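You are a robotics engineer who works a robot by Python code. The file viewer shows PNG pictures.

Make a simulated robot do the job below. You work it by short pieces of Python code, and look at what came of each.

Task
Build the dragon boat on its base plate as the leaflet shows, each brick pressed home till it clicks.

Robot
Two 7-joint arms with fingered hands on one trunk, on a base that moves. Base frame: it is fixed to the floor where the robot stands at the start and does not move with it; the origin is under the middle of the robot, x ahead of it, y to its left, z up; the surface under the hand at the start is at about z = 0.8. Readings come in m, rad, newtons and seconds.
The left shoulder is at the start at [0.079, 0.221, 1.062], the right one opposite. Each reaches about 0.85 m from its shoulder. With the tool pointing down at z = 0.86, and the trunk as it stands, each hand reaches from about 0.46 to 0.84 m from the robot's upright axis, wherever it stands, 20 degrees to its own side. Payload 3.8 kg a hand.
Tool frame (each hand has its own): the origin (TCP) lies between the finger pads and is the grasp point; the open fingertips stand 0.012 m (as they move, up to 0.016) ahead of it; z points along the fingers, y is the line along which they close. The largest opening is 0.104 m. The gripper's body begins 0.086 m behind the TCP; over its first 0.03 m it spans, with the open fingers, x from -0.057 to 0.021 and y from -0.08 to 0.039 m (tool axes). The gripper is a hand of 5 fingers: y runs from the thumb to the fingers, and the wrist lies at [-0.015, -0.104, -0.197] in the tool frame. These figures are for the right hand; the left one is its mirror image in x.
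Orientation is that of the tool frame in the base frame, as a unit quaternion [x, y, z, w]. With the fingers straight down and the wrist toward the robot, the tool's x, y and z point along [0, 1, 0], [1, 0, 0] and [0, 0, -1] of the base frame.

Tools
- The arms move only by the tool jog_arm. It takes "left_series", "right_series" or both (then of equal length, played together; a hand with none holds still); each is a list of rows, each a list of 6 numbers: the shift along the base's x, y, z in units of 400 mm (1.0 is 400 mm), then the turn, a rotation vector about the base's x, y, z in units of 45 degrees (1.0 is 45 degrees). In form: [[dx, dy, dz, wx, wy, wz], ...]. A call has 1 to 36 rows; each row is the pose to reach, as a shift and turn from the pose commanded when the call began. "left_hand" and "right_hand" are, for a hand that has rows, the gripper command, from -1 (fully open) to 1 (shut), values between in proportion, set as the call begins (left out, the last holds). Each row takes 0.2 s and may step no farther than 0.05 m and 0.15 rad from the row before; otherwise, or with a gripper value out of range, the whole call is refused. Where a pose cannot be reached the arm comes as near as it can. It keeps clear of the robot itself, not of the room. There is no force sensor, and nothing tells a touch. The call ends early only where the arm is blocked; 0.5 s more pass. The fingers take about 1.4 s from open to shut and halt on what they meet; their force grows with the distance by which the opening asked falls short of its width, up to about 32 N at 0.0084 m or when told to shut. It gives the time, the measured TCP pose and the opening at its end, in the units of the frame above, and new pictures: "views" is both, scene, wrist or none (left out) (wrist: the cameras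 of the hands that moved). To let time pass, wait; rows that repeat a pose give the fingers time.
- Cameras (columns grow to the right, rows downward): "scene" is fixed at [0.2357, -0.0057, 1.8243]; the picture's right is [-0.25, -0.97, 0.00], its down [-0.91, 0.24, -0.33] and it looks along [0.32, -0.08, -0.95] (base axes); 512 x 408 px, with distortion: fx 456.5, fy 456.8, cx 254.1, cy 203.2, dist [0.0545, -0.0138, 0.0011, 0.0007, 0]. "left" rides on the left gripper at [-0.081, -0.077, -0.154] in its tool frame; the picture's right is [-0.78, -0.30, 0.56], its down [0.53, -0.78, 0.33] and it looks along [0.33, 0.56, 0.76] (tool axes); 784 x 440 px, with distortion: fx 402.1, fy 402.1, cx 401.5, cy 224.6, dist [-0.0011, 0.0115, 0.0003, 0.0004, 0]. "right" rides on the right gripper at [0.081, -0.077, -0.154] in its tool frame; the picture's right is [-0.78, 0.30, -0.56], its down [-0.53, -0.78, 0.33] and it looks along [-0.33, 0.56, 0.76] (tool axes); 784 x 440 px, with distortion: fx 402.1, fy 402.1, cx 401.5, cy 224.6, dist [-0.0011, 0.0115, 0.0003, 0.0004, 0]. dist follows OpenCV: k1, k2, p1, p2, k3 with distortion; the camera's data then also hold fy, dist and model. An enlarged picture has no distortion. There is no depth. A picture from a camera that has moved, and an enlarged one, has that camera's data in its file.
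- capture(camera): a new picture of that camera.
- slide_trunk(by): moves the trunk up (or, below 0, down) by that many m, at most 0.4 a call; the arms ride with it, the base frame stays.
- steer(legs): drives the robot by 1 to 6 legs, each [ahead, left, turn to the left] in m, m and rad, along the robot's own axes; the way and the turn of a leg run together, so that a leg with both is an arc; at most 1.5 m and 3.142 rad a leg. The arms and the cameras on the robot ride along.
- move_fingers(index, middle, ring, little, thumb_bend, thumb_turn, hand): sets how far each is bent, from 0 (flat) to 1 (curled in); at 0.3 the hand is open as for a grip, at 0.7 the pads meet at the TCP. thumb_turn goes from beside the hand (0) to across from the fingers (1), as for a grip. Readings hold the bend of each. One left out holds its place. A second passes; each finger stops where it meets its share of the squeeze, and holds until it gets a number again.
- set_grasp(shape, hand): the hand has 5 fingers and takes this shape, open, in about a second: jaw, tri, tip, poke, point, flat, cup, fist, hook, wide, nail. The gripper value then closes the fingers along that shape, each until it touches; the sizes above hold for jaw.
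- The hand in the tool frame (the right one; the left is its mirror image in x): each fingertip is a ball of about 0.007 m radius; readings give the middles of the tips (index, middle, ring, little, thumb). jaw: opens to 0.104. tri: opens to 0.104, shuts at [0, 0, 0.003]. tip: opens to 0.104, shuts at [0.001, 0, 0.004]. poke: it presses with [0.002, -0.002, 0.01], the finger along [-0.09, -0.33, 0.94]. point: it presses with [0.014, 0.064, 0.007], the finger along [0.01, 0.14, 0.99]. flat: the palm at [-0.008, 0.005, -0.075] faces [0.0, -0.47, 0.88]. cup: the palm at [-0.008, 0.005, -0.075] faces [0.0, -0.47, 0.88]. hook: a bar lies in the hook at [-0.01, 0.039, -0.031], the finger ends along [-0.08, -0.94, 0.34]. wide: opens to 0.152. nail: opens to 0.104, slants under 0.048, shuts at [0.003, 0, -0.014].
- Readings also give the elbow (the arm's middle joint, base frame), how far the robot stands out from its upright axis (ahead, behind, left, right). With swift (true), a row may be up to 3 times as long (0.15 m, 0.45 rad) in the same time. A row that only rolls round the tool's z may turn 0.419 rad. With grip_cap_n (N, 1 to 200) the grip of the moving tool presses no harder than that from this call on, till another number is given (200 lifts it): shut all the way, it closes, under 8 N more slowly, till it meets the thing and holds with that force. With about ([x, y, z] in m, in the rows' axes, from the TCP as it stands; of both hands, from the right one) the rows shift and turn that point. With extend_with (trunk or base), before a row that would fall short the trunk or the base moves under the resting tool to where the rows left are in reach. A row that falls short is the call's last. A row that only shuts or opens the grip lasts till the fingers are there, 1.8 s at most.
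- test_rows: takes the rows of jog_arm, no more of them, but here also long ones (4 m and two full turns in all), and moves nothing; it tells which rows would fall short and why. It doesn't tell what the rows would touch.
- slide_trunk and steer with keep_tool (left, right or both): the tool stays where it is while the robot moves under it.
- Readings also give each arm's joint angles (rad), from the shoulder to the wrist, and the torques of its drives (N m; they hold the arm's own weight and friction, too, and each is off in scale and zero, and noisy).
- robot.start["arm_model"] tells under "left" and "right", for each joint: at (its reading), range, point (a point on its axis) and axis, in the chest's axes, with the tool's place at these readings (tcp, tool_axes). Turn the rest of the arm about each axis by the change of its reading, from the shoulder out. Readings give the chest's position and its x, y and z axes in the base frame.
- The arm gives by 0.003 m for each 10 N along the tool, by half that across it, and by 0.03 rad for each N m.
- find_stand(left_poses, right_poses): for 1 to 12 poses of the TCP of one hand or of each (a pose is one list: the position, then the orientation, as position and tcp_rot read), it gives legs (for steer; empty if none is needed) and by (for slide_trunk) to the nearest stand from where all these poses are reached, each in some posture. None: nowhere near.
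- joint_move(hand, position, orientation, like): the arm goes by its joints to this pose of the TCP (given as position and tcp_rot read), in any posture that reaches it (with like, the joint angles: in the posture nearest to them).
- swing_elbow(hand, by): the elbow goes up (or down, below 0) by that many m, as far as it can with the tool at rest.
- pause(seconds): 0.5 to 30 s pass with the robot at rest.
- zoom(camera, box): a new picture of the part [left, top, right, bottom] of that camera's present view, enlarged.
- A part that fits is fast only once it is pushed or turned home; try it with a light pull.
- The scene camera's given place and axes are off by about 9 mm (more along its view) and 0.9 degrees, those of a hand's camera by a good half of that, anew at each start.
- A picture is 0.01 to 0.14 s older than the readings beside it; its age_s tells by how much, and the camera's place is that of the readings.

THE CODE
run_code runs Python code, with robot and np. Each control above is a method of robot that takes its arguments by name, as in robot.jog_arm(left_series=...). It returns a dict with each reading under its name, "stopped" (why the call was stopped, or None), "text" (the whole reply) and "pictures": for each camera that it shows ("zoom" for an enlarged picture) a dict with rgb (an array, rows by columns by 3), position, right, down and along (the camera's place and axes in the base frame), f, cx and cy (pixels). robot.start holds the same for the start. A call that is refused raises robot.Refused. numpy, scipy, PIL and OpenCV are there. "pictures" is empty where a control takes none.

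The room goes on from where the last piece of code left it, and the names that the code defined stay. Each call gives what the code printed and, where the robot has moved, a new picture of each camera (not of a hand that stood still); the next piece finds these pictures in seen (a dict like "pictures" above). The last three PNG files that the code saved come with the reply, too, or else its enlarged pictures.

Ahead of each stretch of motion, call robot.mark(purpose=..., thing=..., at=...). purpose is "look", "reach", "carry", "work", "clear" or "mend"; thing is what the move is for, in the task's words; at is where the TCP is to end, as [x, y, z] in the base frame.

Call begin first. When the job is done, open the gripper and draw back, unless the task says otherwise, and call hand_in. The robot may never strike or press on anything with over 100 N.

Request:
begin()

```text
The code runs in /workdir/runs/start0.
t: 0.0
left_position: [0.4969, -0.0083, 1.0775]
left_tcp_rot: [0.707, 0.707, 0.001, 0.0]
left_finger_gap: 0.1038
left_shape: jaw
left_bend: [0.3, 0.3, 0.3, 0.3, 0.3, 0.97]
left_fingertips: [[-0.0058, 0.0579, 0.0026], [0.0106, 0.0586, 0.0042], [0.0277, 0.0605, -0.0006], [0.0436, 0.057, -0.019], [0.0003, -0.0594, 0.0019]]
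left_joint angles: [1.876, 0.293, -0.997, 1.787, 1.054, -2.011, 1.211]
left_joint torques: [14.46, -1.22, 5.95, -0.22, -0.59, 0.36, 0.3]
left_elbow: [0.3616, 0.2843, 1.0958]
right_position: [0.4342, -0.3973, 1.0555]
right_tcp_rot: [0.706, 0.708, 0.0, 0.0]
right_finger_gap: 0.1034
right_shape: jaw
right_bend: [0.3, 0.3, 0.3, 0.3, 0.3, 0.97]
right_fingertips: [[0.0066, 0.0579, 0.0037], [-0.0119, 0.0587, 0.0038], [-0.0279, 0.0589, 0.0002], [-0.0432, 0.057, -0.0188], [0.0002, -0.0591, 0.0009]]
right_joint angles: [0.319, 1.41, 0.646, 2.07, 1.485, -1.696, 0.401]
right_joint torques: [5.2, 12.92, 6.62, -1.1, -0.49, 0.55, -0.1]
right_elbow: [0.1051, -0.5116, 1.0375]
trunk travel left (down, up): [-0.15, 0.306]
robot x, y, heading: [-0.0005, -0.001, -0.002]
stands out: [0.574, 0.316, 0.35, 0.58]
chest position: [0.0411, 0.0013, 1.0726]
chest axes: [[0.97, 0.0, -0.243], [0.0, 1.0, 0.0001], [0.243, -0.0001, 0.97]]
at 0 s; pictures: scene, right, left
```

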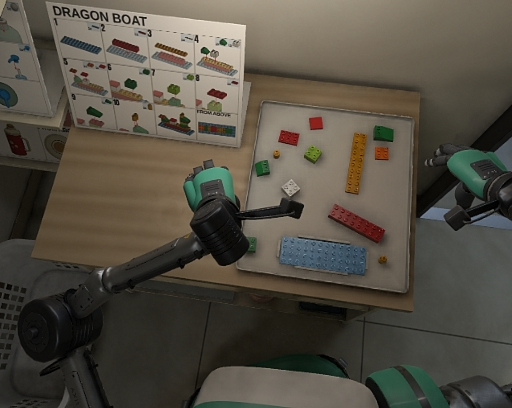

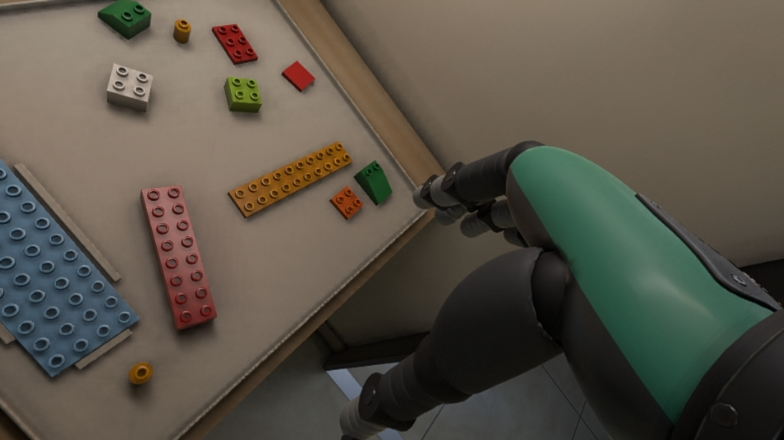

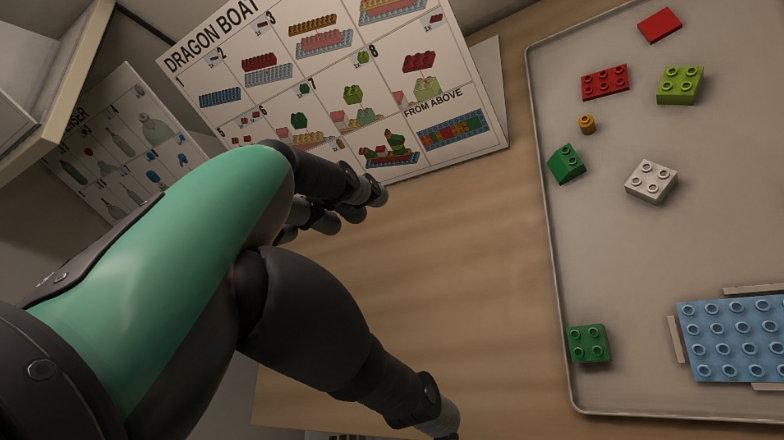

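```python
from PIL import Image
import cv2
def save(p,name,scale=1):
    im=Image.fromarray(p['rgb'] if isinstance(p,dict) else p)
    if scale!=1: im=im.resize((int(im.width*scale),int(im.height*scale)),Image.LANCZOS)
    im.save(name)
r=robot.zoom(camera='scene',box=[40,0,260,150])
print(r['text'])
z=r['pictures']['zoom']; print(z['rgb'].shape,{k:v for k,v in z.items() if k!='rgb'})
save(z,'a.png')
r=robot.zoom(camera='scene',box=[230,90,430,300]); save(r['pictures']['zoom'],'b.png')
print(robot.start.keys())
```

```text
2.35 times; it has an f, cx and cy of its own
(410, 512, 3) {'position': array([ 0.2357, -0.0057,  1.8243]), 'right': array([-0.2525, -0.9676,  0.    ]), 'down': array([-0.9149,  0.2387, -0.3256]), 'along': array([ 0.3151, -0.0822, -0.9455]), 'f': 1073.1, 'cx': 498.0, 'cy': 482.1, 'age_s': 0.083}
dict_keys(['stopped', 'text', 't', 'left_position', 'left_tcp_rot', 'left_finger_gap', 'left_shape', 'left_bend', 'left_fingertips', 'left_joint angles', 'left_joint torques', 'left_elbow', 'right_position', 'right_tcp_rot', 'right_finger_gap', 'right_shape', 'right_bend', 'right_fingertips', 'right_joint angles', 'right_joint torques', 'right_elbow', 'trunk travel left (down, up)', 'robot x, y, heading', 'stands out', 'chest position', 'chest axes', 'pictures', 'arm_model'])
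at 0 s; pictures: a.png, b.png
```

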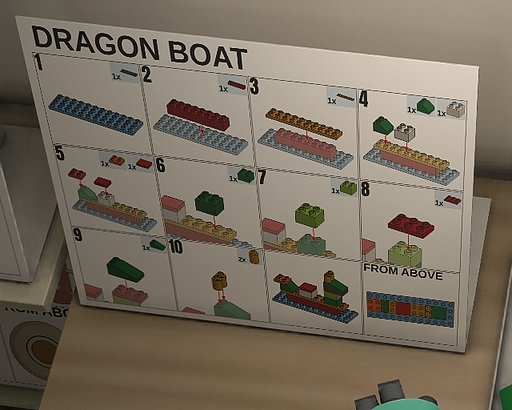

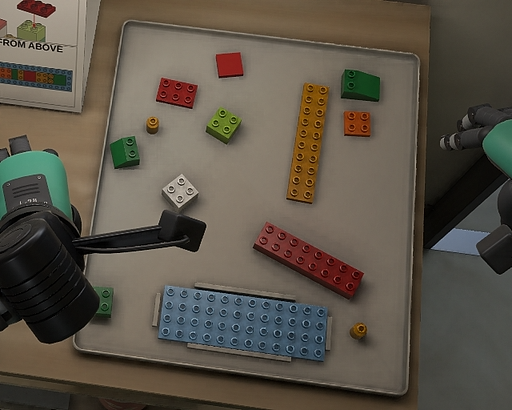

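```python
def zm(cam,box):
    return robot.zoom(camera=cam,box=box)['pictures']['zoom']
a=zm('scene',[50,12,135,80]); b=zm('scene',[100,20,185,88]); c=zm('scene',[165,25,250,93])
save(a,'a.png',2);save(b,'b.png',2);save(c,'c.png',2)
```

```text
at 0 s; pictures: a.png, b.png, c.png
```

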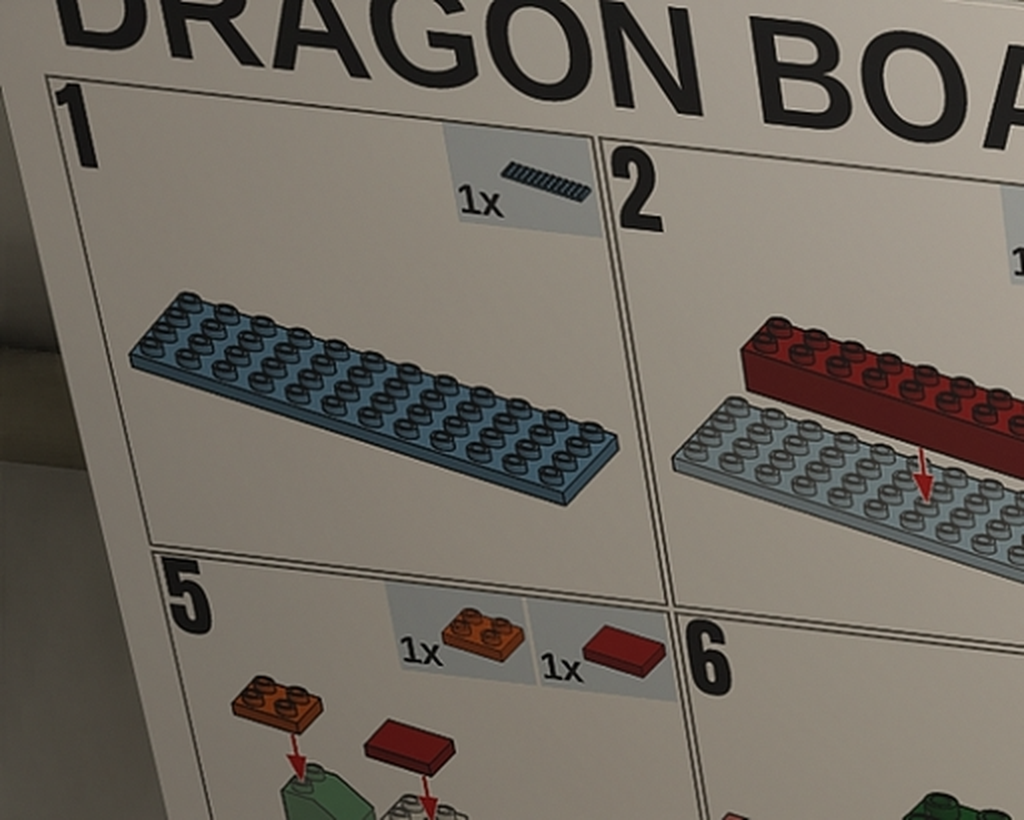

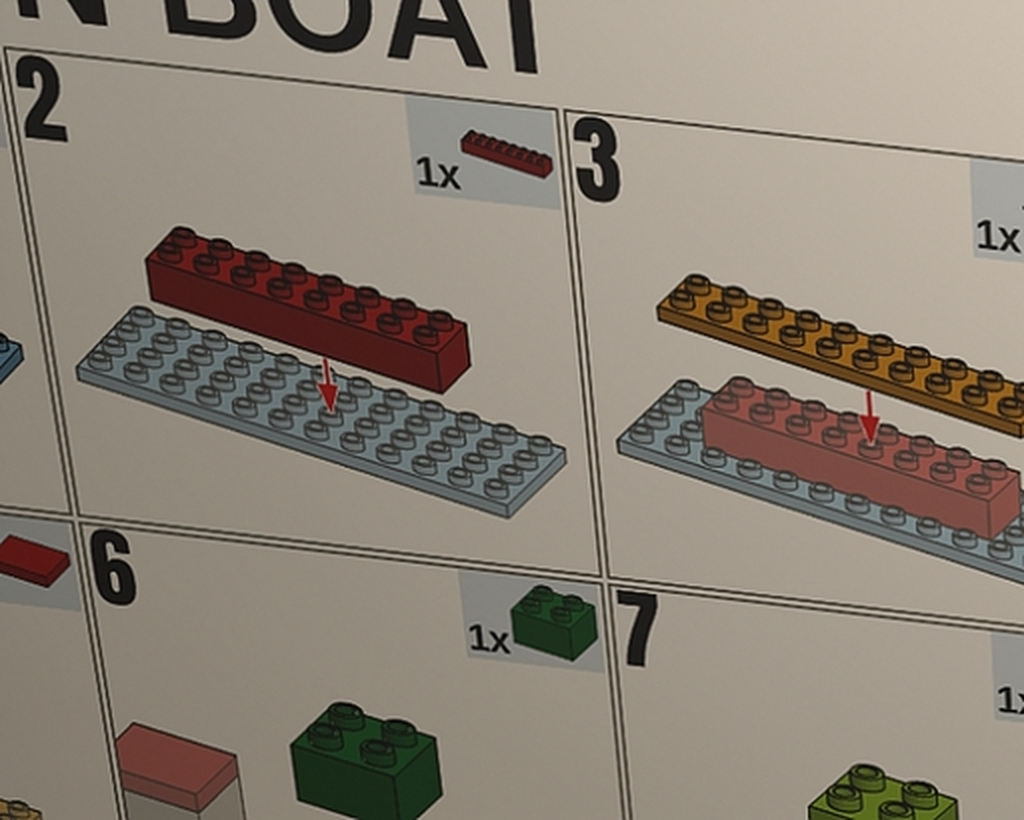

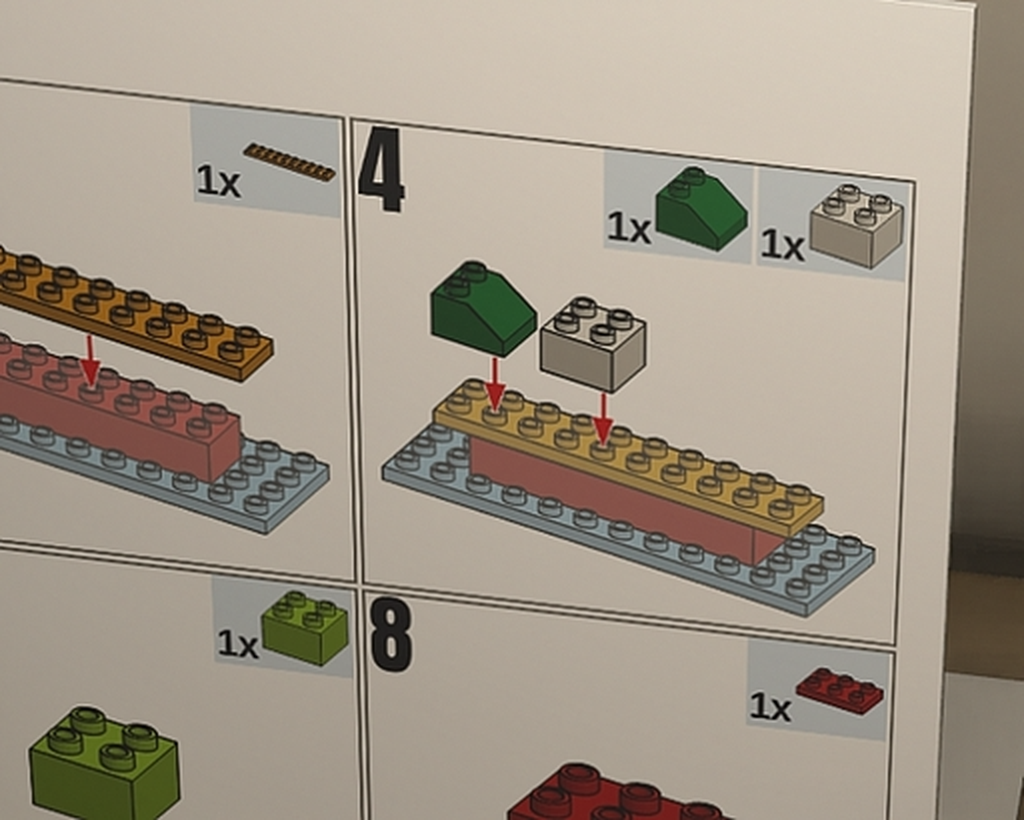

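```python
a=zm('scene',[55,62,140,130]); b=zm('scene',[110,70,195,138]); c=zm('scene',[160,76,245,144])
save(a,'a.png',2);save(b,'b.png',2);save(c,'c.png',2)
```

```text
at 0 s; pictures: a.png, b.png, c.png
```

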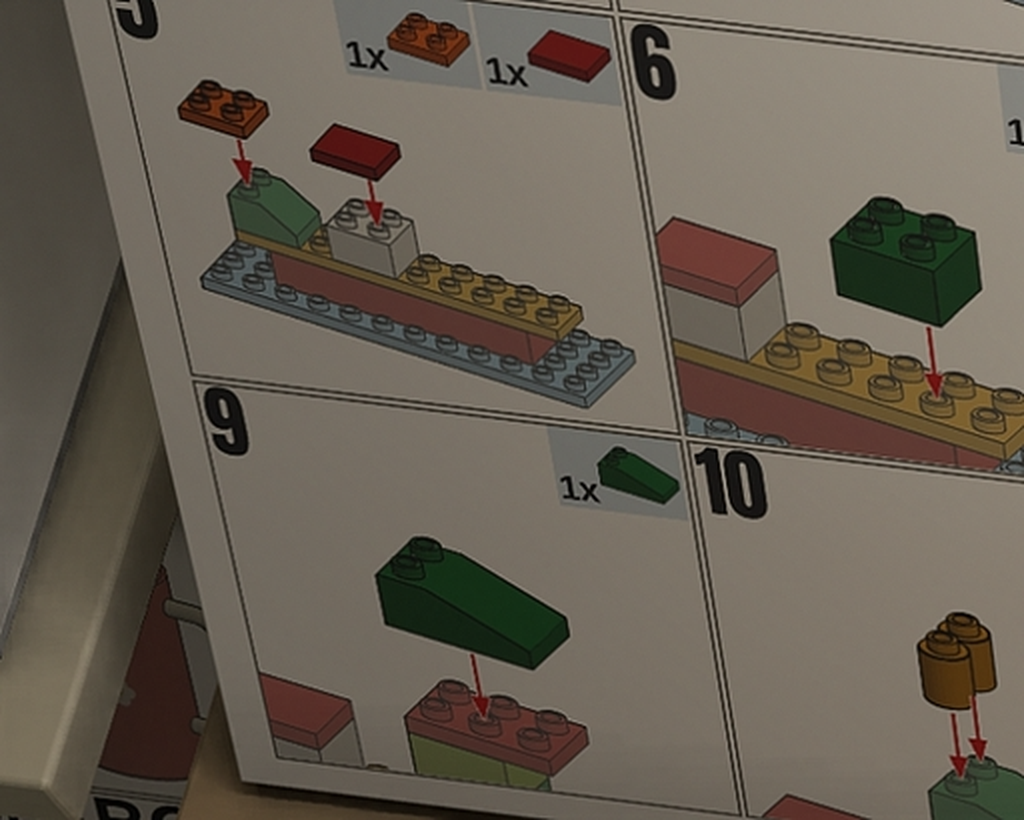

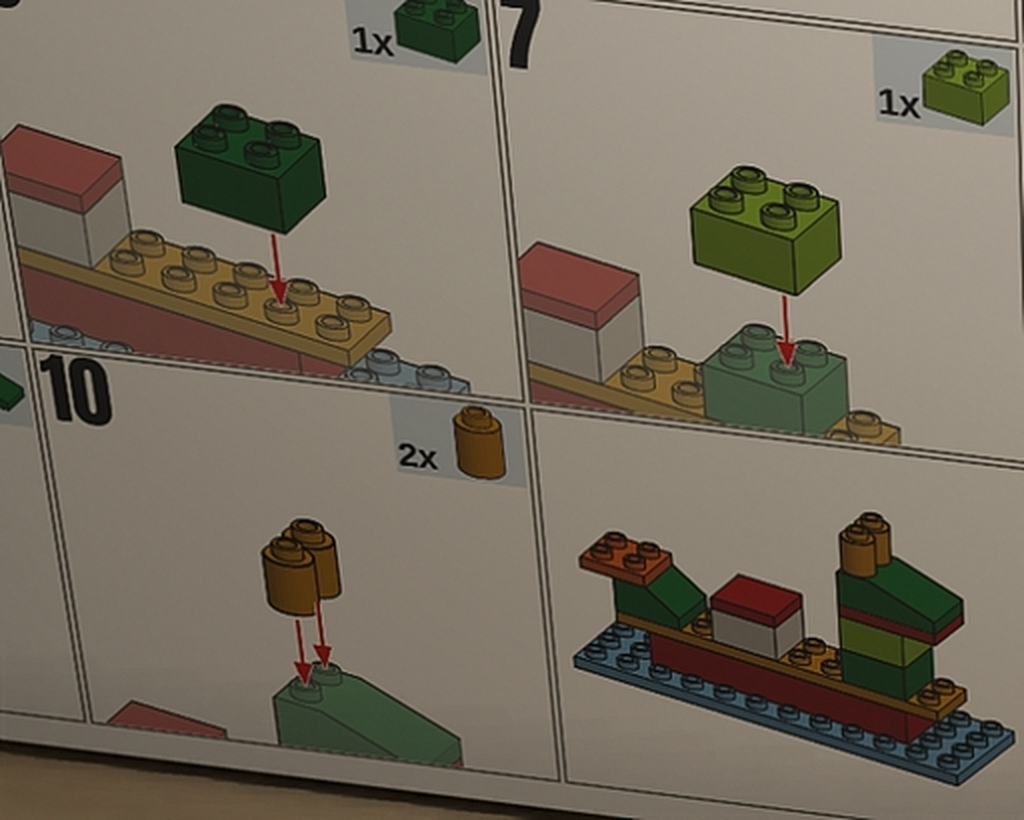

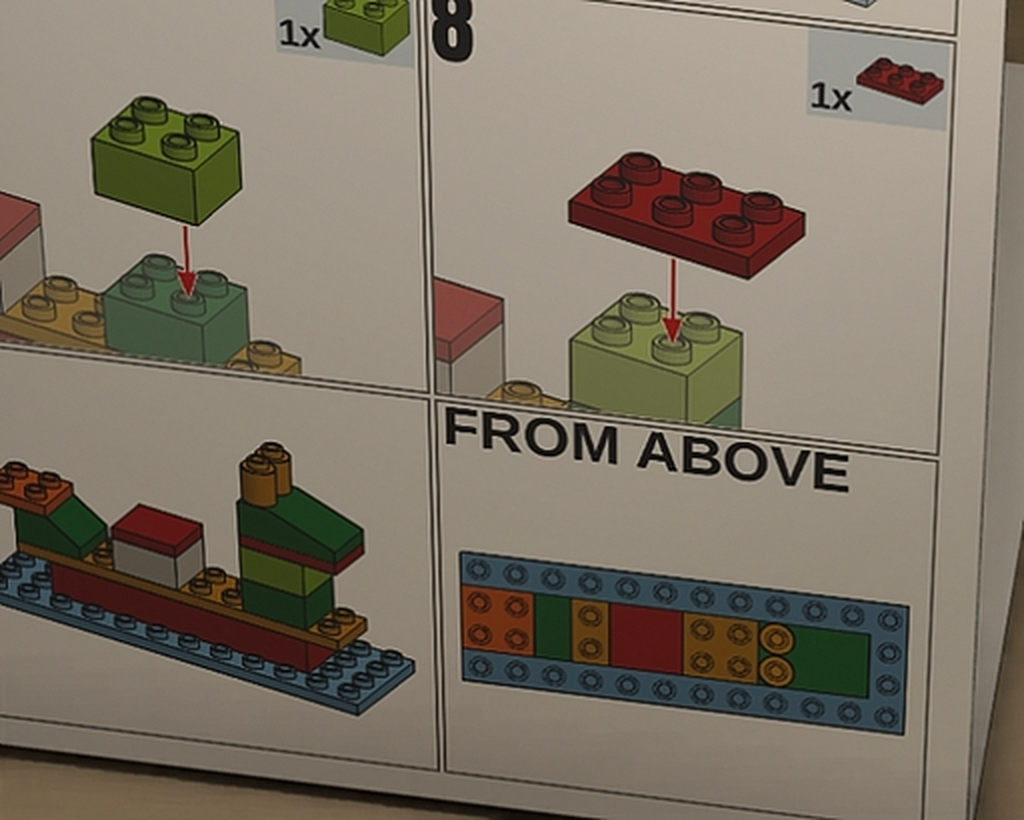

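```python
import json
print(robot.start['arm_model'])
for k,p in robot.start['pictures'].items():
    print(k,{a:b for a,b in p.items() if a!='rgb'})
a=zm('scene',[272,212,397,292]); b=zm('right',[0,140,260,400]); c=zm('left',[540,0,784,220])
for p in (a,b,c): print(p['rgb'].shape,{k:v for k,v in p.items() if k!='rgb'})
save(a,'a.png',2);save(b,'b.png',2);save(c,'c.png',2)
```

```text
{'left': {'at': [1.8771, 0.29356, -0.99658, 1.78792, 1.05418, -2.0101, 1.21108], 'range': [[-1.15192, 2.96706], [-0.40143, 2.56563], [-2.56563, 2.56563], [0.03491, 2.51327], [-2.86234, 2.86234], [-2.00713, 2.00713], [-3.00197, 3.00197]], 'point': [[0.0396, 0.1522, 0.0002], [0.0397, 0.2212, 0.0002], [0.1196, 0.2466, 0.0255], [0.3081, 0.2819, 0.102], [0.3212, 0.1963, 0.1682], [0.2921, 0.0073, 0.2831], [0.3349, 0.0073, 0.2485]], 'axis': [[0.0, -1.0, 0.0001], [-0.3018, 0.0001, 0.9534], [-0.9126, -0.2894, -0.2889], [0.4032, -0.52, -0.753], [0.1305, 0.8471, -0.5151], [-0.5883, -0.3521, -0.728], [-0.7778, 0.0, 0.6286]], 'slides': [False, False, False, False, False, False, False], 'tcp': [0.4414, -0.0077, 0.1171], 'tool_axes': [[-0.0001, 1.0, -0.0001], [0.9701, 0.0001, 0.2429], [0.2429, -0.0001, -0.9701]]}, 'right': {'at': [0.32009, 1.4104, 0.6463, 2.07066, 1.48545, -1.69594, 0.40177], 'range': [[-1.15192, 2.96706], [-0.40143, 2.56563], [-2.56563, 2.56563], [0.03491, 2.51327], [-2.86234, 2.86234], [-2.00713, 2.00713], [-3.00197, 3.00197]], 'point': [[0.0396, -0.152, 0.0002], [0.0396, -0.221, 0.0002], [0.044, -0.3075, -0.0131], [0.0712, -0.5121, -0.0199], [0.1306, -0.4983, 0.0705], [0.2369, -0.4116, 0.2464], [0.2797, -0.4116, 0.2118]], 'axis': [[0.0, -1.0, 0.0001], [-0.9491, 0.0, -0.315], [0.0503, -0.9872, -0.1516], [-0.8198, -0.1275, 0.5582], [0.4765, 0.3888, 0.7886], [0.2465, -0.92, 0.3046], [0.7779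, 0.0003, -0.6284]], 'slides': [False, False, False, False, False, False, False], 'tcp': [0.3861, -0.3965, 0.0804], 'tool_axes': [[-0.0008, 1.0, -0.0005], [0.97, 0.0009, 0.243], [0.243, -0.0003, -0.97]]}}
scene {'position': array([ 0.2357, -0.0057,  1.8243]), 'right': array([-0.2525, -0.9676,  0.    ]), 'down': array([-0.9149,  0.2387, -0.3256]), 'along': array([ 0.3151, -0.0822, -0.9455]), 'f': 456.5, 'cx': 254.1, 'cy': 203.2, 'fy': 456.8, 'dist': array([ 0.0545, -0.0138,  0.0011,  0.0007,  0.    ]), 'model': 'radial', 'age_s': 0.083}
right {'position': array([ 0.3576, -0.3154,  1.2106]), 'right': array([ 0.298 , -0.7761,  0.5557]), 'down': array([-0.7759, -0.536 , -0.3325]), 'along': array([ 0.556 , -0.3321, -0.762 ]), 'f': 402.1, 'cx': 401.5, 'cy': 224.6, 'fy': 402.1, 'dist': array([-0.0011,  0.0115,  0.0003,  0.0004,  0.    ]), 'model': 'radial', 'age_s': 0.085}
left {'position': array([ 0.4209, -0.0896,  1.2326]), 'right': array([-0.2972, -0.7744, -0.5587]), 'down': array([-0.7761,  0.5367, -0.3309]), 'along': array([ 0.5561,  0.3353, -0.7605]), 'f': 402.1, 'cx': 401.5, 'cy': 224.6, 'fy': 402.1, 'dist': array([-0.0011,  0.0115,  0.0003,  0.0004,  0.    ]), 'model': 'radial', 'age_s': 0.103}
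(410, 512, 3) {'position': array([ 0.2357, -0.0057,  1.8243]), 'right': array([-0.2525, -0.9676,  0.    ]), 'down': array([-0.9149,  0.2387, -0.3256]), 'along': array([ 0.3151, -0.0822, -0.9455]), 'f': 1881.8, 'cx': -73.8, 'cy': 4.4, 'age_s': 0.083}
(443, 784, 3) {'position': array([ 0.3576, -0.3154,  1.2106]), 'right': array([ 0.298 , -0.7761,  0.5557]), 'down': array([-0.7759, -0.536 , -0.3325]), 'along': array([ 0.556 , -0.3321, -0.762 ]), 'f': 686.1, 'cx': 683.3, 'cy': 144.3, 'age_s': 0.085}
(443, 784, 3) {'position': array([ 0.4209, -0.0896,  1.2326]), 'right': array([-0.2972, -0.7744, -0.5587]), 'down': array([-0.7761,  0.5367, -0.3309]), 'along': array([ 0.5561,  0.3353, -0.7605]), 'f': 811.4, 'cx': -24.4, 'cy': 452.5, 'age_s': 0.103}
at 0 s; pictures: a.png, b.png, c.png
```

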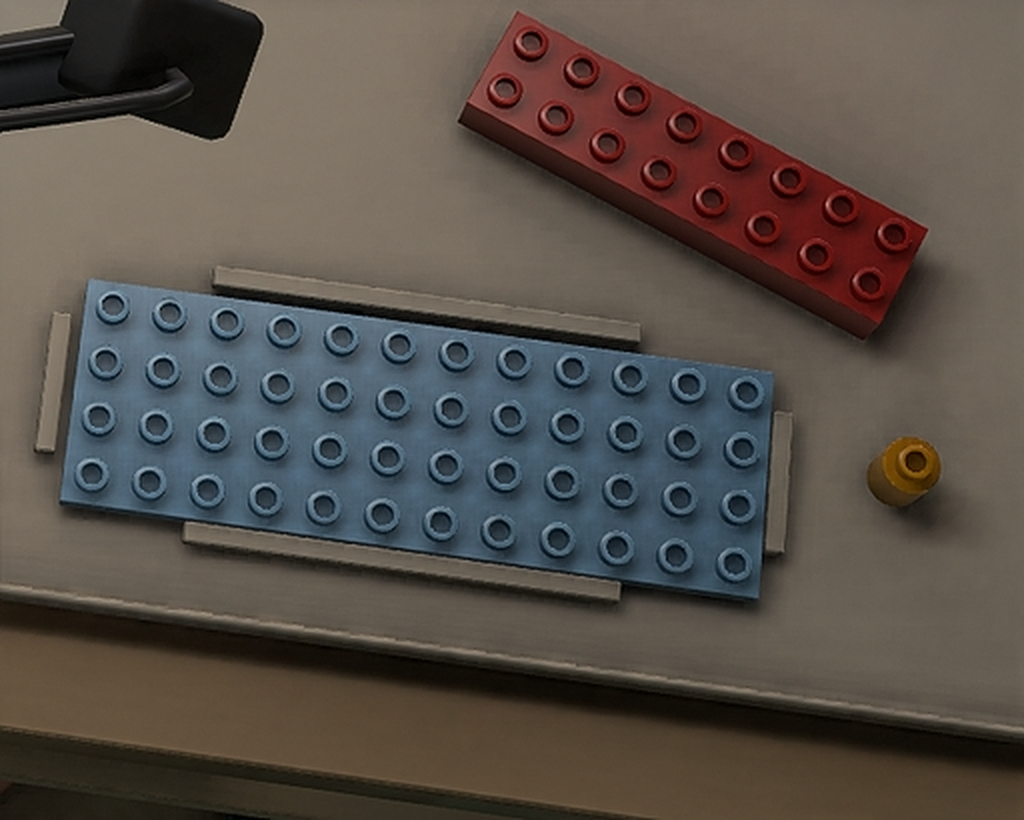

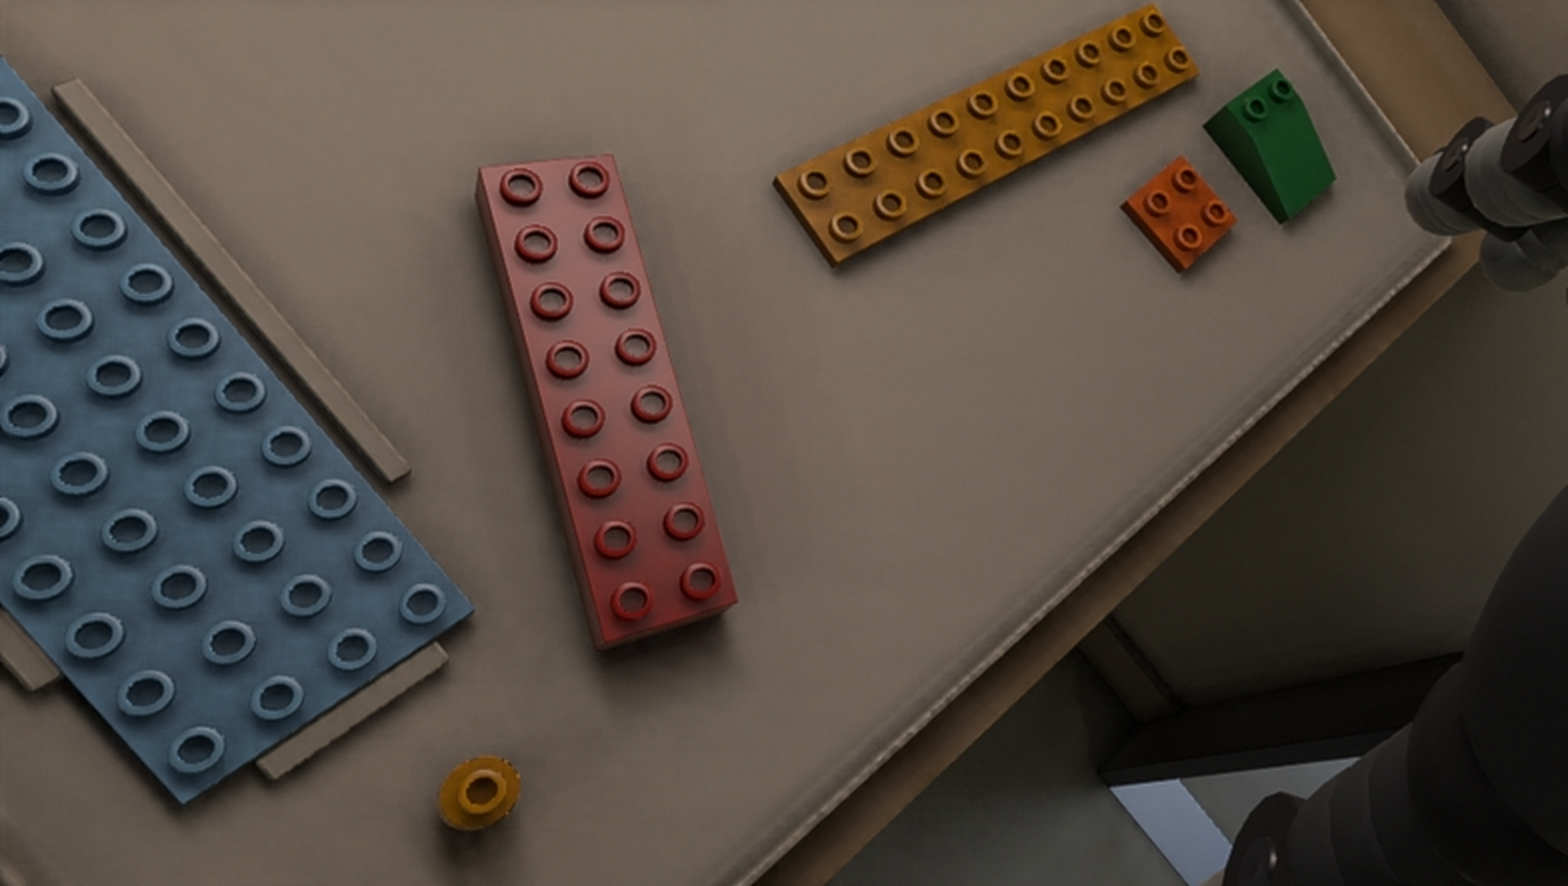

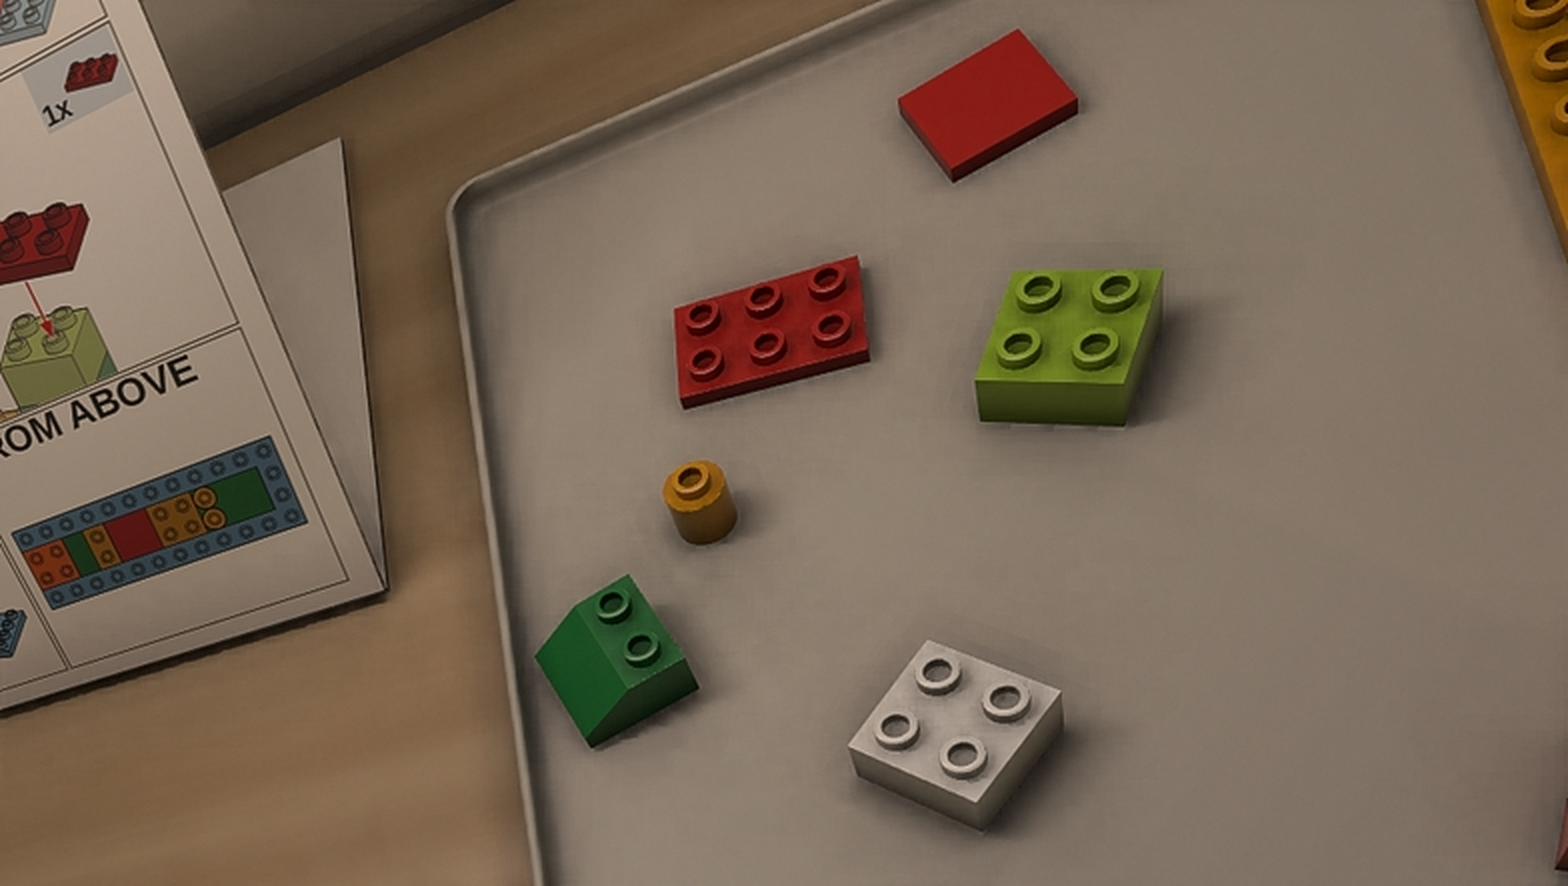

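```python
from scipy.spatial.transform import Rotation as Rot
from scipy.optimize import least_squares
from scipy.ndimage import map_coordinates, gaussian_filter
def camR(p):
    R=np.array([p['right'],p['down'],p['along']],float).T
    u,s,vt=np.linalg.svd(R); return u@vt
def proj(p,X,R=None,c=None):
    R=camR(p) if R is None else R; c=np.array(p['position']) if c is None else c
    Y=(np.atleast_2d(X)-c)@R
    x=Y[:,0]/Y[:,2]; y=Y[:,1]/Y[:,2]
    if 'dist' in p:
        k1,k2,p1,p2,k3=p['dist']; r2=x*x+y*y; k=1+k1*r2+k2*r2**2+k3*r2**3
        x,y=x*k+2*p1*x*y+p2*(r2+2*x*x), y*k+p1*(r2+2*y*y)+2*p2*x*y
    return np.stack([x*p['f']+p['cx'],y*p.get('fy',p['f'])+p['cy']],1)
def ray(p,uv):
    uv=np.array(uv,float)
    if 'dist' in p:
        K=np.array([[p['f'],0,p['cx']],[0,p['fy'],p['cy']],[0,0,1]])
        x,y=cv2.undistortPoints(uv.reshape(1,1,2),K,np.array(p['dist']))[0,0]
    else: x,y=(uv[0]-p['cx'])/p['f'],(uv[1]-p['cy'])/p['f']
    d=camR(p)@np.array([x,y,1]); return np.array(p['position']),d/np.linalg.norm(d)
def onz(p,uv,z):
    o,d=ray(p,uv); return o+d*(z-o[2])/d[2]
def tri(obs):
    A=np.zeros((3,3));b_=np.zeros(3)
    for p,uv in obs:
        o,d=ray(p,uv); M=np.eye(3)-np.outer(d,d); A+=M;b_+=M@o
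    return np.linalg.solve(A,b_)
S0=robot.start['pictures']
h=lambda u,v:((u+.5)/2-.5,(v+.5)/2-.5)
print(tri([(a,h(745,394)),(b,h(422,603))]),tri([(a,h(735,564)),(b,h(197,749))]))
print(tri([(a,h(531,41)),(b,h(590,178))]),tri([(a,h(870,283)),(b,h(632,601))]))
print(tri([(S0['right'],(130,77)),(S0['left'],(650,177))]))
for uv in [(113,305),(745,394),(735,564),(92,473)]: print(onz(a,h(*uv),0.81))
```

```text
[ 0.40308891 -0.29210426  0.84764538] [ 0.36242735 -0.27566843  0.83942949]
[ 0.50370246 -0.2647571   0.86336065] [ 0.41791725 -0.32660352  0.87260045]
[ 0.59913161 -0.16845576  0.82579901]
[ 0.47148864 -0.14182031  0.81      ]
[ 0.40327922 -0.30327923  0.81      ]
[ 0.35929353 -0.28524047  0.81      ]
[ 0.4274348  -0.12329093  0.81      ]
at 0 s; pictures: none, as the robot has not moved
```

```python
A1=zm('scene',[245,108,345,205]); A2=zm('scene',[320,112,420,205]); A3=zm('left',[540,270,784,410])
save(A1,'a.png',2);save(A2,'b.png',2);save(A3,'c.png',2)
```

```text
at 0 s; pictures: a.png, b.png, c.png
```

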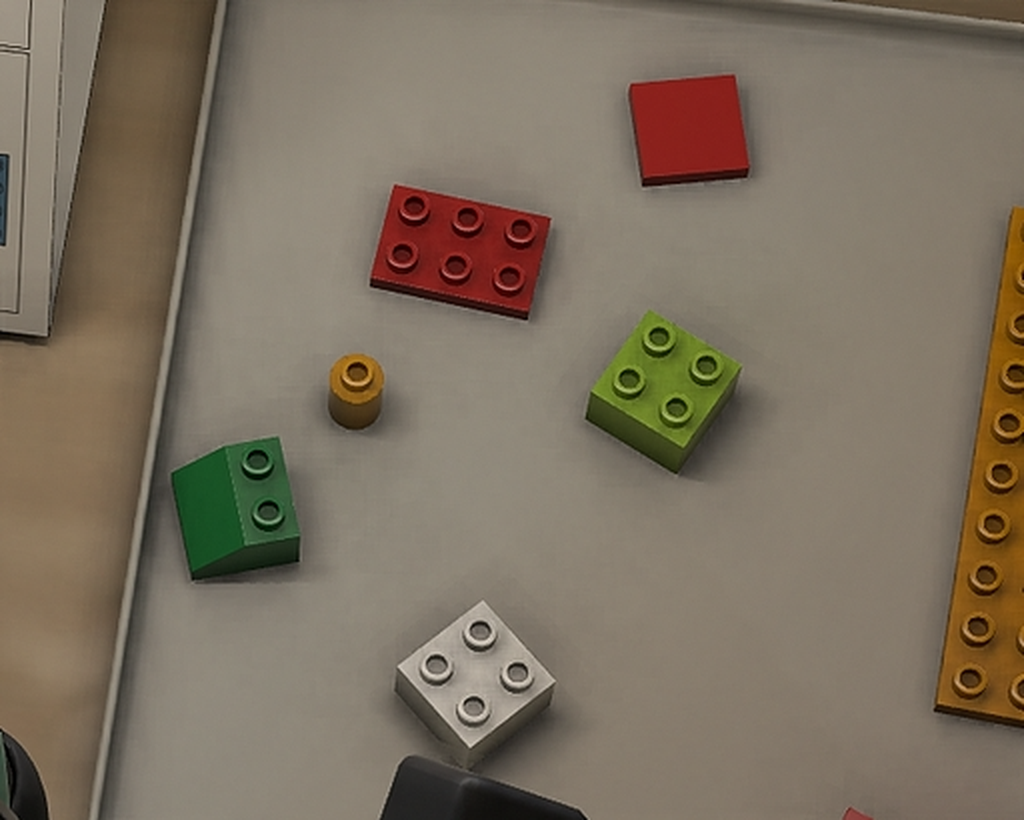

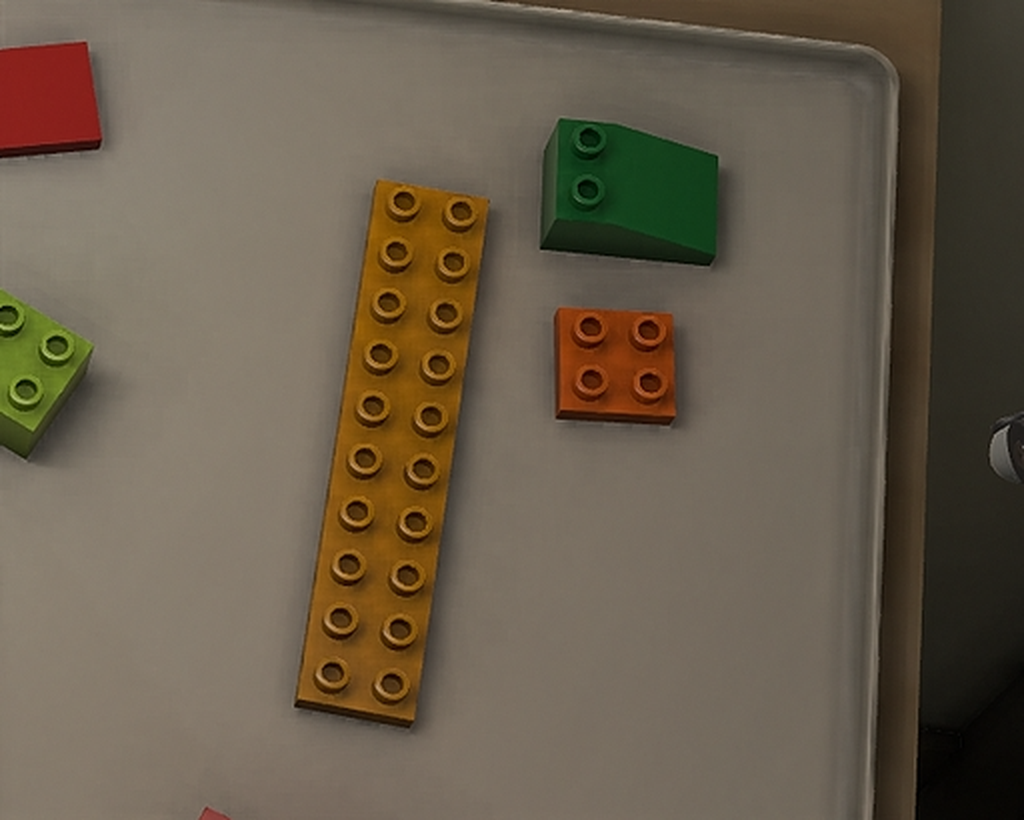

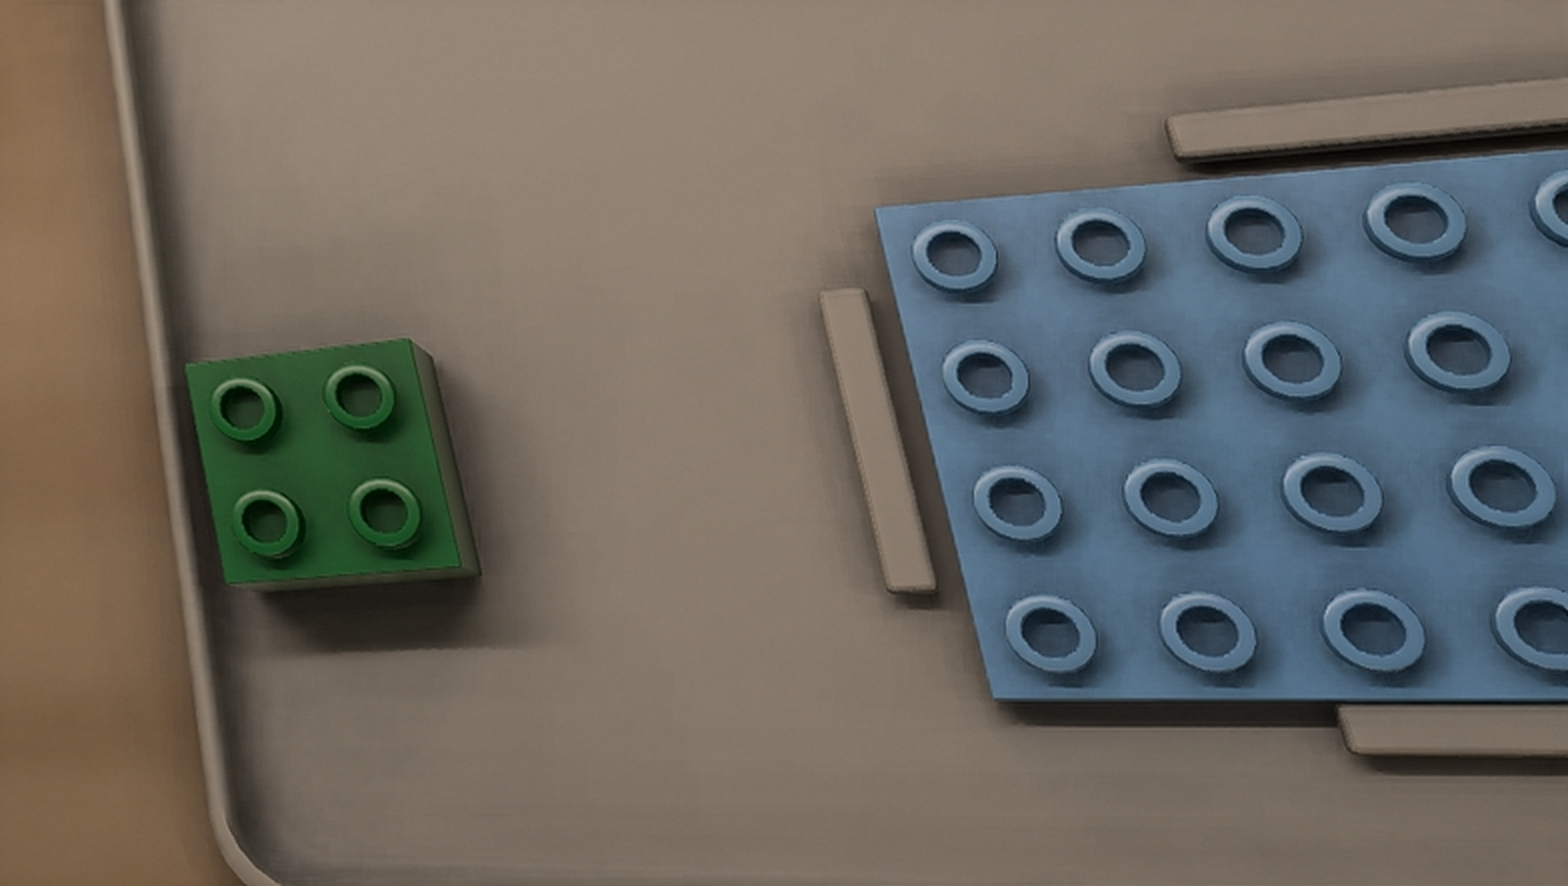

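```python
G=dict(P=0.016,H=0.0192,h=0.0064,hs=0.0034,ro=0.0048,ri=0.0030,gap=0.0001)
PARTS={'base':(12,4,'p'),'red8':(8,2,'b'),'yel':(10,2,'p'),'slope2':(2,2,'s'),'white':(2,2,'b'),'orange':(2,2,'p'),'tile':(2,2,'t'),
 'green':(2,2,'b'),'lime':(2,2,'b'),'red3':(3,2,'p'),'slope3':(3,2,'s'),'rA':(1,1,'r'),'rB':(1,1,'r')}
def ht(n,G=G): return G['h'] if PARTS[n][2] in 'pt' else G['H']
def stud(n,i,j,G=G):
    nx,ny,k=PARTS[n]; return np.array([(i-(nx-1)/2)*G['P'],(j-(ny-1)/2)*G['P'],ht(n,G)+(G['hs'] if k!='t' else 0)])
OB=[]
def ob(cam,p,n,L):
    for (i,j),uv in L.items(): OB.append((cam,p,n,i,j,np.array(h(*uv))))
ob('scene',a,'base',{(0,3):(113,305),(11,3):(745,394),(11,0):(735,564),(0,0):(92,473)})
ob('scene',a,'red8',{(0,1):(531,41),(7,1):(894,234),(0,0):(505,90),(7,0):(870,283)})
ob('scene',a,'rB',{(0,0):(916,460)})
ob('right',b,'base',{(11,3):(422,603),(11,0):(197,749),(3,3):(51,173),(8,0):(42,576)})
ob('right',b,'red8',{(0,1):(590,178),(0,0):(521,187),(7,1):(701,581),(7,0):(632,601)})
ob('right',b,'rB',{(0,0):(482,790)})
ob('scene',A2,'yel',{(0,1):(332,674),(0,0):(392,685),(9,1):(403,202),(9,0):(461,212)})
ob('right',b,'yel',{(0,1):(814,183),(0,0):(845,226),(9,1):(1153,20),(9,0):(1179,57)})
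ob('scene',A2,'orange',{(0,1):(589,328),(1,1):(649,331),(0,0):(591,381),(1,0):(651,384)})
ob('right',b,'orange',{(0,1):(1185,177),(1,1):(1216,212),(0,0):(1158,201),(1,0):(1188,237)})
ob('scene',A2,'slope3',{(0,1):(589,138),(0,0):(587,190)}); ob('right',b,'slope3',{(0,1):(1282,89),(0,0):(1256,106)})
ob('scene',A1,'red3',{(0,1):(414,207),(2,1):(520,230),(0,0):(402,256),(2,0):(509,278)})
ob('left',c,'red3',{(0,1):(702,315),(2,1):(828,279),(0,0):(706,362),(2,0):(832,326)})
ob('scene',A1,'lime',{(0,1):(659,338),(1,1):(706,367),(0,0):(628,380),(1,0):(676,409)})
ob('left',c,'lime',{(0,1):(1038,290),(1,1):(1116,289),(0,0):(1019,347),(1,0):(1095,347)})
ob('scene',A1,'white',{(0,1):(480,632),(1,1):(517,674),(0,0):(436,666),(1,0):(473,708)})
ob('left',c,'white',{(0,1):(937,673),(1,1):(1006,700),(0,0):(896,728),(1,0):(963,756)})
ob('scene',A1,'slope2',{(0,1):(268,512),(0,0):(257,461)}); ob('left',c,'slope2',{(0,1):(641,648),(0,0):(613,604)})
ob('scene',A1,'rA',{(0,0):(357,373)}); ob('left',c,'rA',{(0,0):(691,479)})
ob('scene',A1,'tile',{(-.5,1.5):(629,85),(1.5,1.5):(735,75),(1.5,-.5):(749,167),(-.5,-.5):(642,177)})
ob('left',c,'tile',{(-.5,1.5):(899,100),(1.5,1.5):(1019,30),(1.5,-.5):(1077,98),(-.5,-.5):(952,168)})
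ob('left',A3,'base',{(0,3):(954,256),(0,0):(1051,632),(3,3):(1415,220),(2,0):(1373,628)})
ob('left',A3,'green',{(0,1):(243,408),(1,1):(358,396),(0,0):(266,522),(1,0):(383,512)})
names=list(PARTS); cams=['scene','left','right']
def Rz(t): return np.array([[np.cos(t),-np.sin(t),0],[np.sin(t),np.cos(t),0],[0,0,1]])
def campose(p,d):
    R=camR(p); return R@Rot.from_rotvec(d[3:]).as_matrix(), np.array(p['position'])+R@d[:3]
x0=[]
for n in names:
    o=[q for q in OB if q[2]==n and q[1] is [w for w in OB if w[2]==n][0][1]]
    W=np.array([onz(q[1],q[5],0.8+stud(n,0,0)[2])[:2] for q in o]); L=np.array([stud(n,q[3],q[4])[:2] for q in o])
    Wc=W-W.mean(0);Lc=L-L.mean(0); t=np.arctan2((Lc[:,0]*Wc[:,1]-Lc[:,1]*Wc[:,0]).sum(),(Lc*Wc).sum())
    x0+=list(W.mean(0)-Rz(t)[:2,:2]@L.mean(0))+[t]
x0=np.r_[x0,np.zeros(18),0.8,0.016,0.0192]
def res(x):
    N=len(names)*3; g=dict(G,P=x[-2],H=x[-1]); r=[]
    for cam,p,n,i,j,uv in OB:
        k=names.index(n); q=x[3*k:3*k+3]; d=x[N+6*cams.index(cam):][:6]
        X=Rz(q[2])@stud(n,i,j,g)+[q[0],q[1],x[-3]]
        r+=list((proj(p,X,*campose(p,d))[0]-uv)/0.5)
    for k,s in enumerate([1,.6,.6]):
        d=x[N+6*k:][:6]; r+=list(d[:3]/(0.006*s))+list(d[3:]/(0.009*s))
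    r+=[x[3*names.index('rA')+2],x[3*names.index('rB')+2]]
    return np.array(r)
s=least_squares(res,x0,x_scale='jac'); x=s.x
sd=np.sqrt(np.diag(np.linalg.inv(s.jac.T@s.jac)))
np.set_printoptions(precision=4,suppress=True,linewidth=160)
print('rms',np.sqrt(np.mean(s.fun**2)),x[-3:],sd[-3:])
for k,n in enumerate(names): print(n,x[3*k:3*k+2],np.degrees(x[3*k+2]).round(1),sd[3*k:3*k+3])
N=len(names)*3
for k,cn in enumerate(cams): print(cn,x[N+6*k:][:6],sd[N+6*k:][:6])
```

```text
rms 0.7317191546523812 [0.803  0.0159 0.0189] [0.0052 0.0001 0.0004]
base [ 0.4232 -0.1971] -112.6 [0.0026 0.0026 0.0036]
red8 [ 0.475  -0.2919] -134.6 [0.0027 0.0029 0.0039]
yel [ 0.6212 -0.3424] -26.0 [0.0035 0.0032 0.0038]
slope2 [ 0.6628 -0.118 ] 86.0 [0.0038 0.0028 0.0168]
white [ 0.5938 -0.1691] -155.4 [0.0033 0.0027 0.0086]
orange [ 0.6293 -0.4091] -107.9 [0.0036 0.0036 0.0108]
tile [ 0.7491 -0.2793] -99.1 [0.0044 0.0031 0.0057]
green [ 0.488  -0.0408] -109.5 [0.0028 0.0029 0.007 ]
lime [ 0.6669 -0.2461] -138.9 [0.0038 0.0029 0.0088]
red3 [ 0.7277 -0.2033] -117.9 [0.0043 0.0029 0.0072]
slope3 [ 0.6759 -0.43  ] -111.9 [0.004  0.0037 0.0197]
rA [ 0.6895 -0.1609] -0.0 [0.004  0.0028 1.    ]
rB [ 0.3805 -0.3216] -0.0 [0.0026 0.003  1.    ]
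scene [ 0.001  -0.0052 -0.0019 -0.0011 -0.0177  0.0003] [0.0036 0.003  0.0055 0.0023 0.0032 0.0035]
left [ 0.0024  0.001  -0.0006 -0.002   0.0028  0.0039] [0.0025 0.0025 0.0026 0.0025 0.0033 0.003 ]
right [-0.0017 -0.0016 -0.0005 -0.0047 -0.0037 -0.0029] [0.0025 0.0027 0.0026 0.0035 0.0023 0.0036]
at 0 s; pictures: none, as the robot has not moved
```

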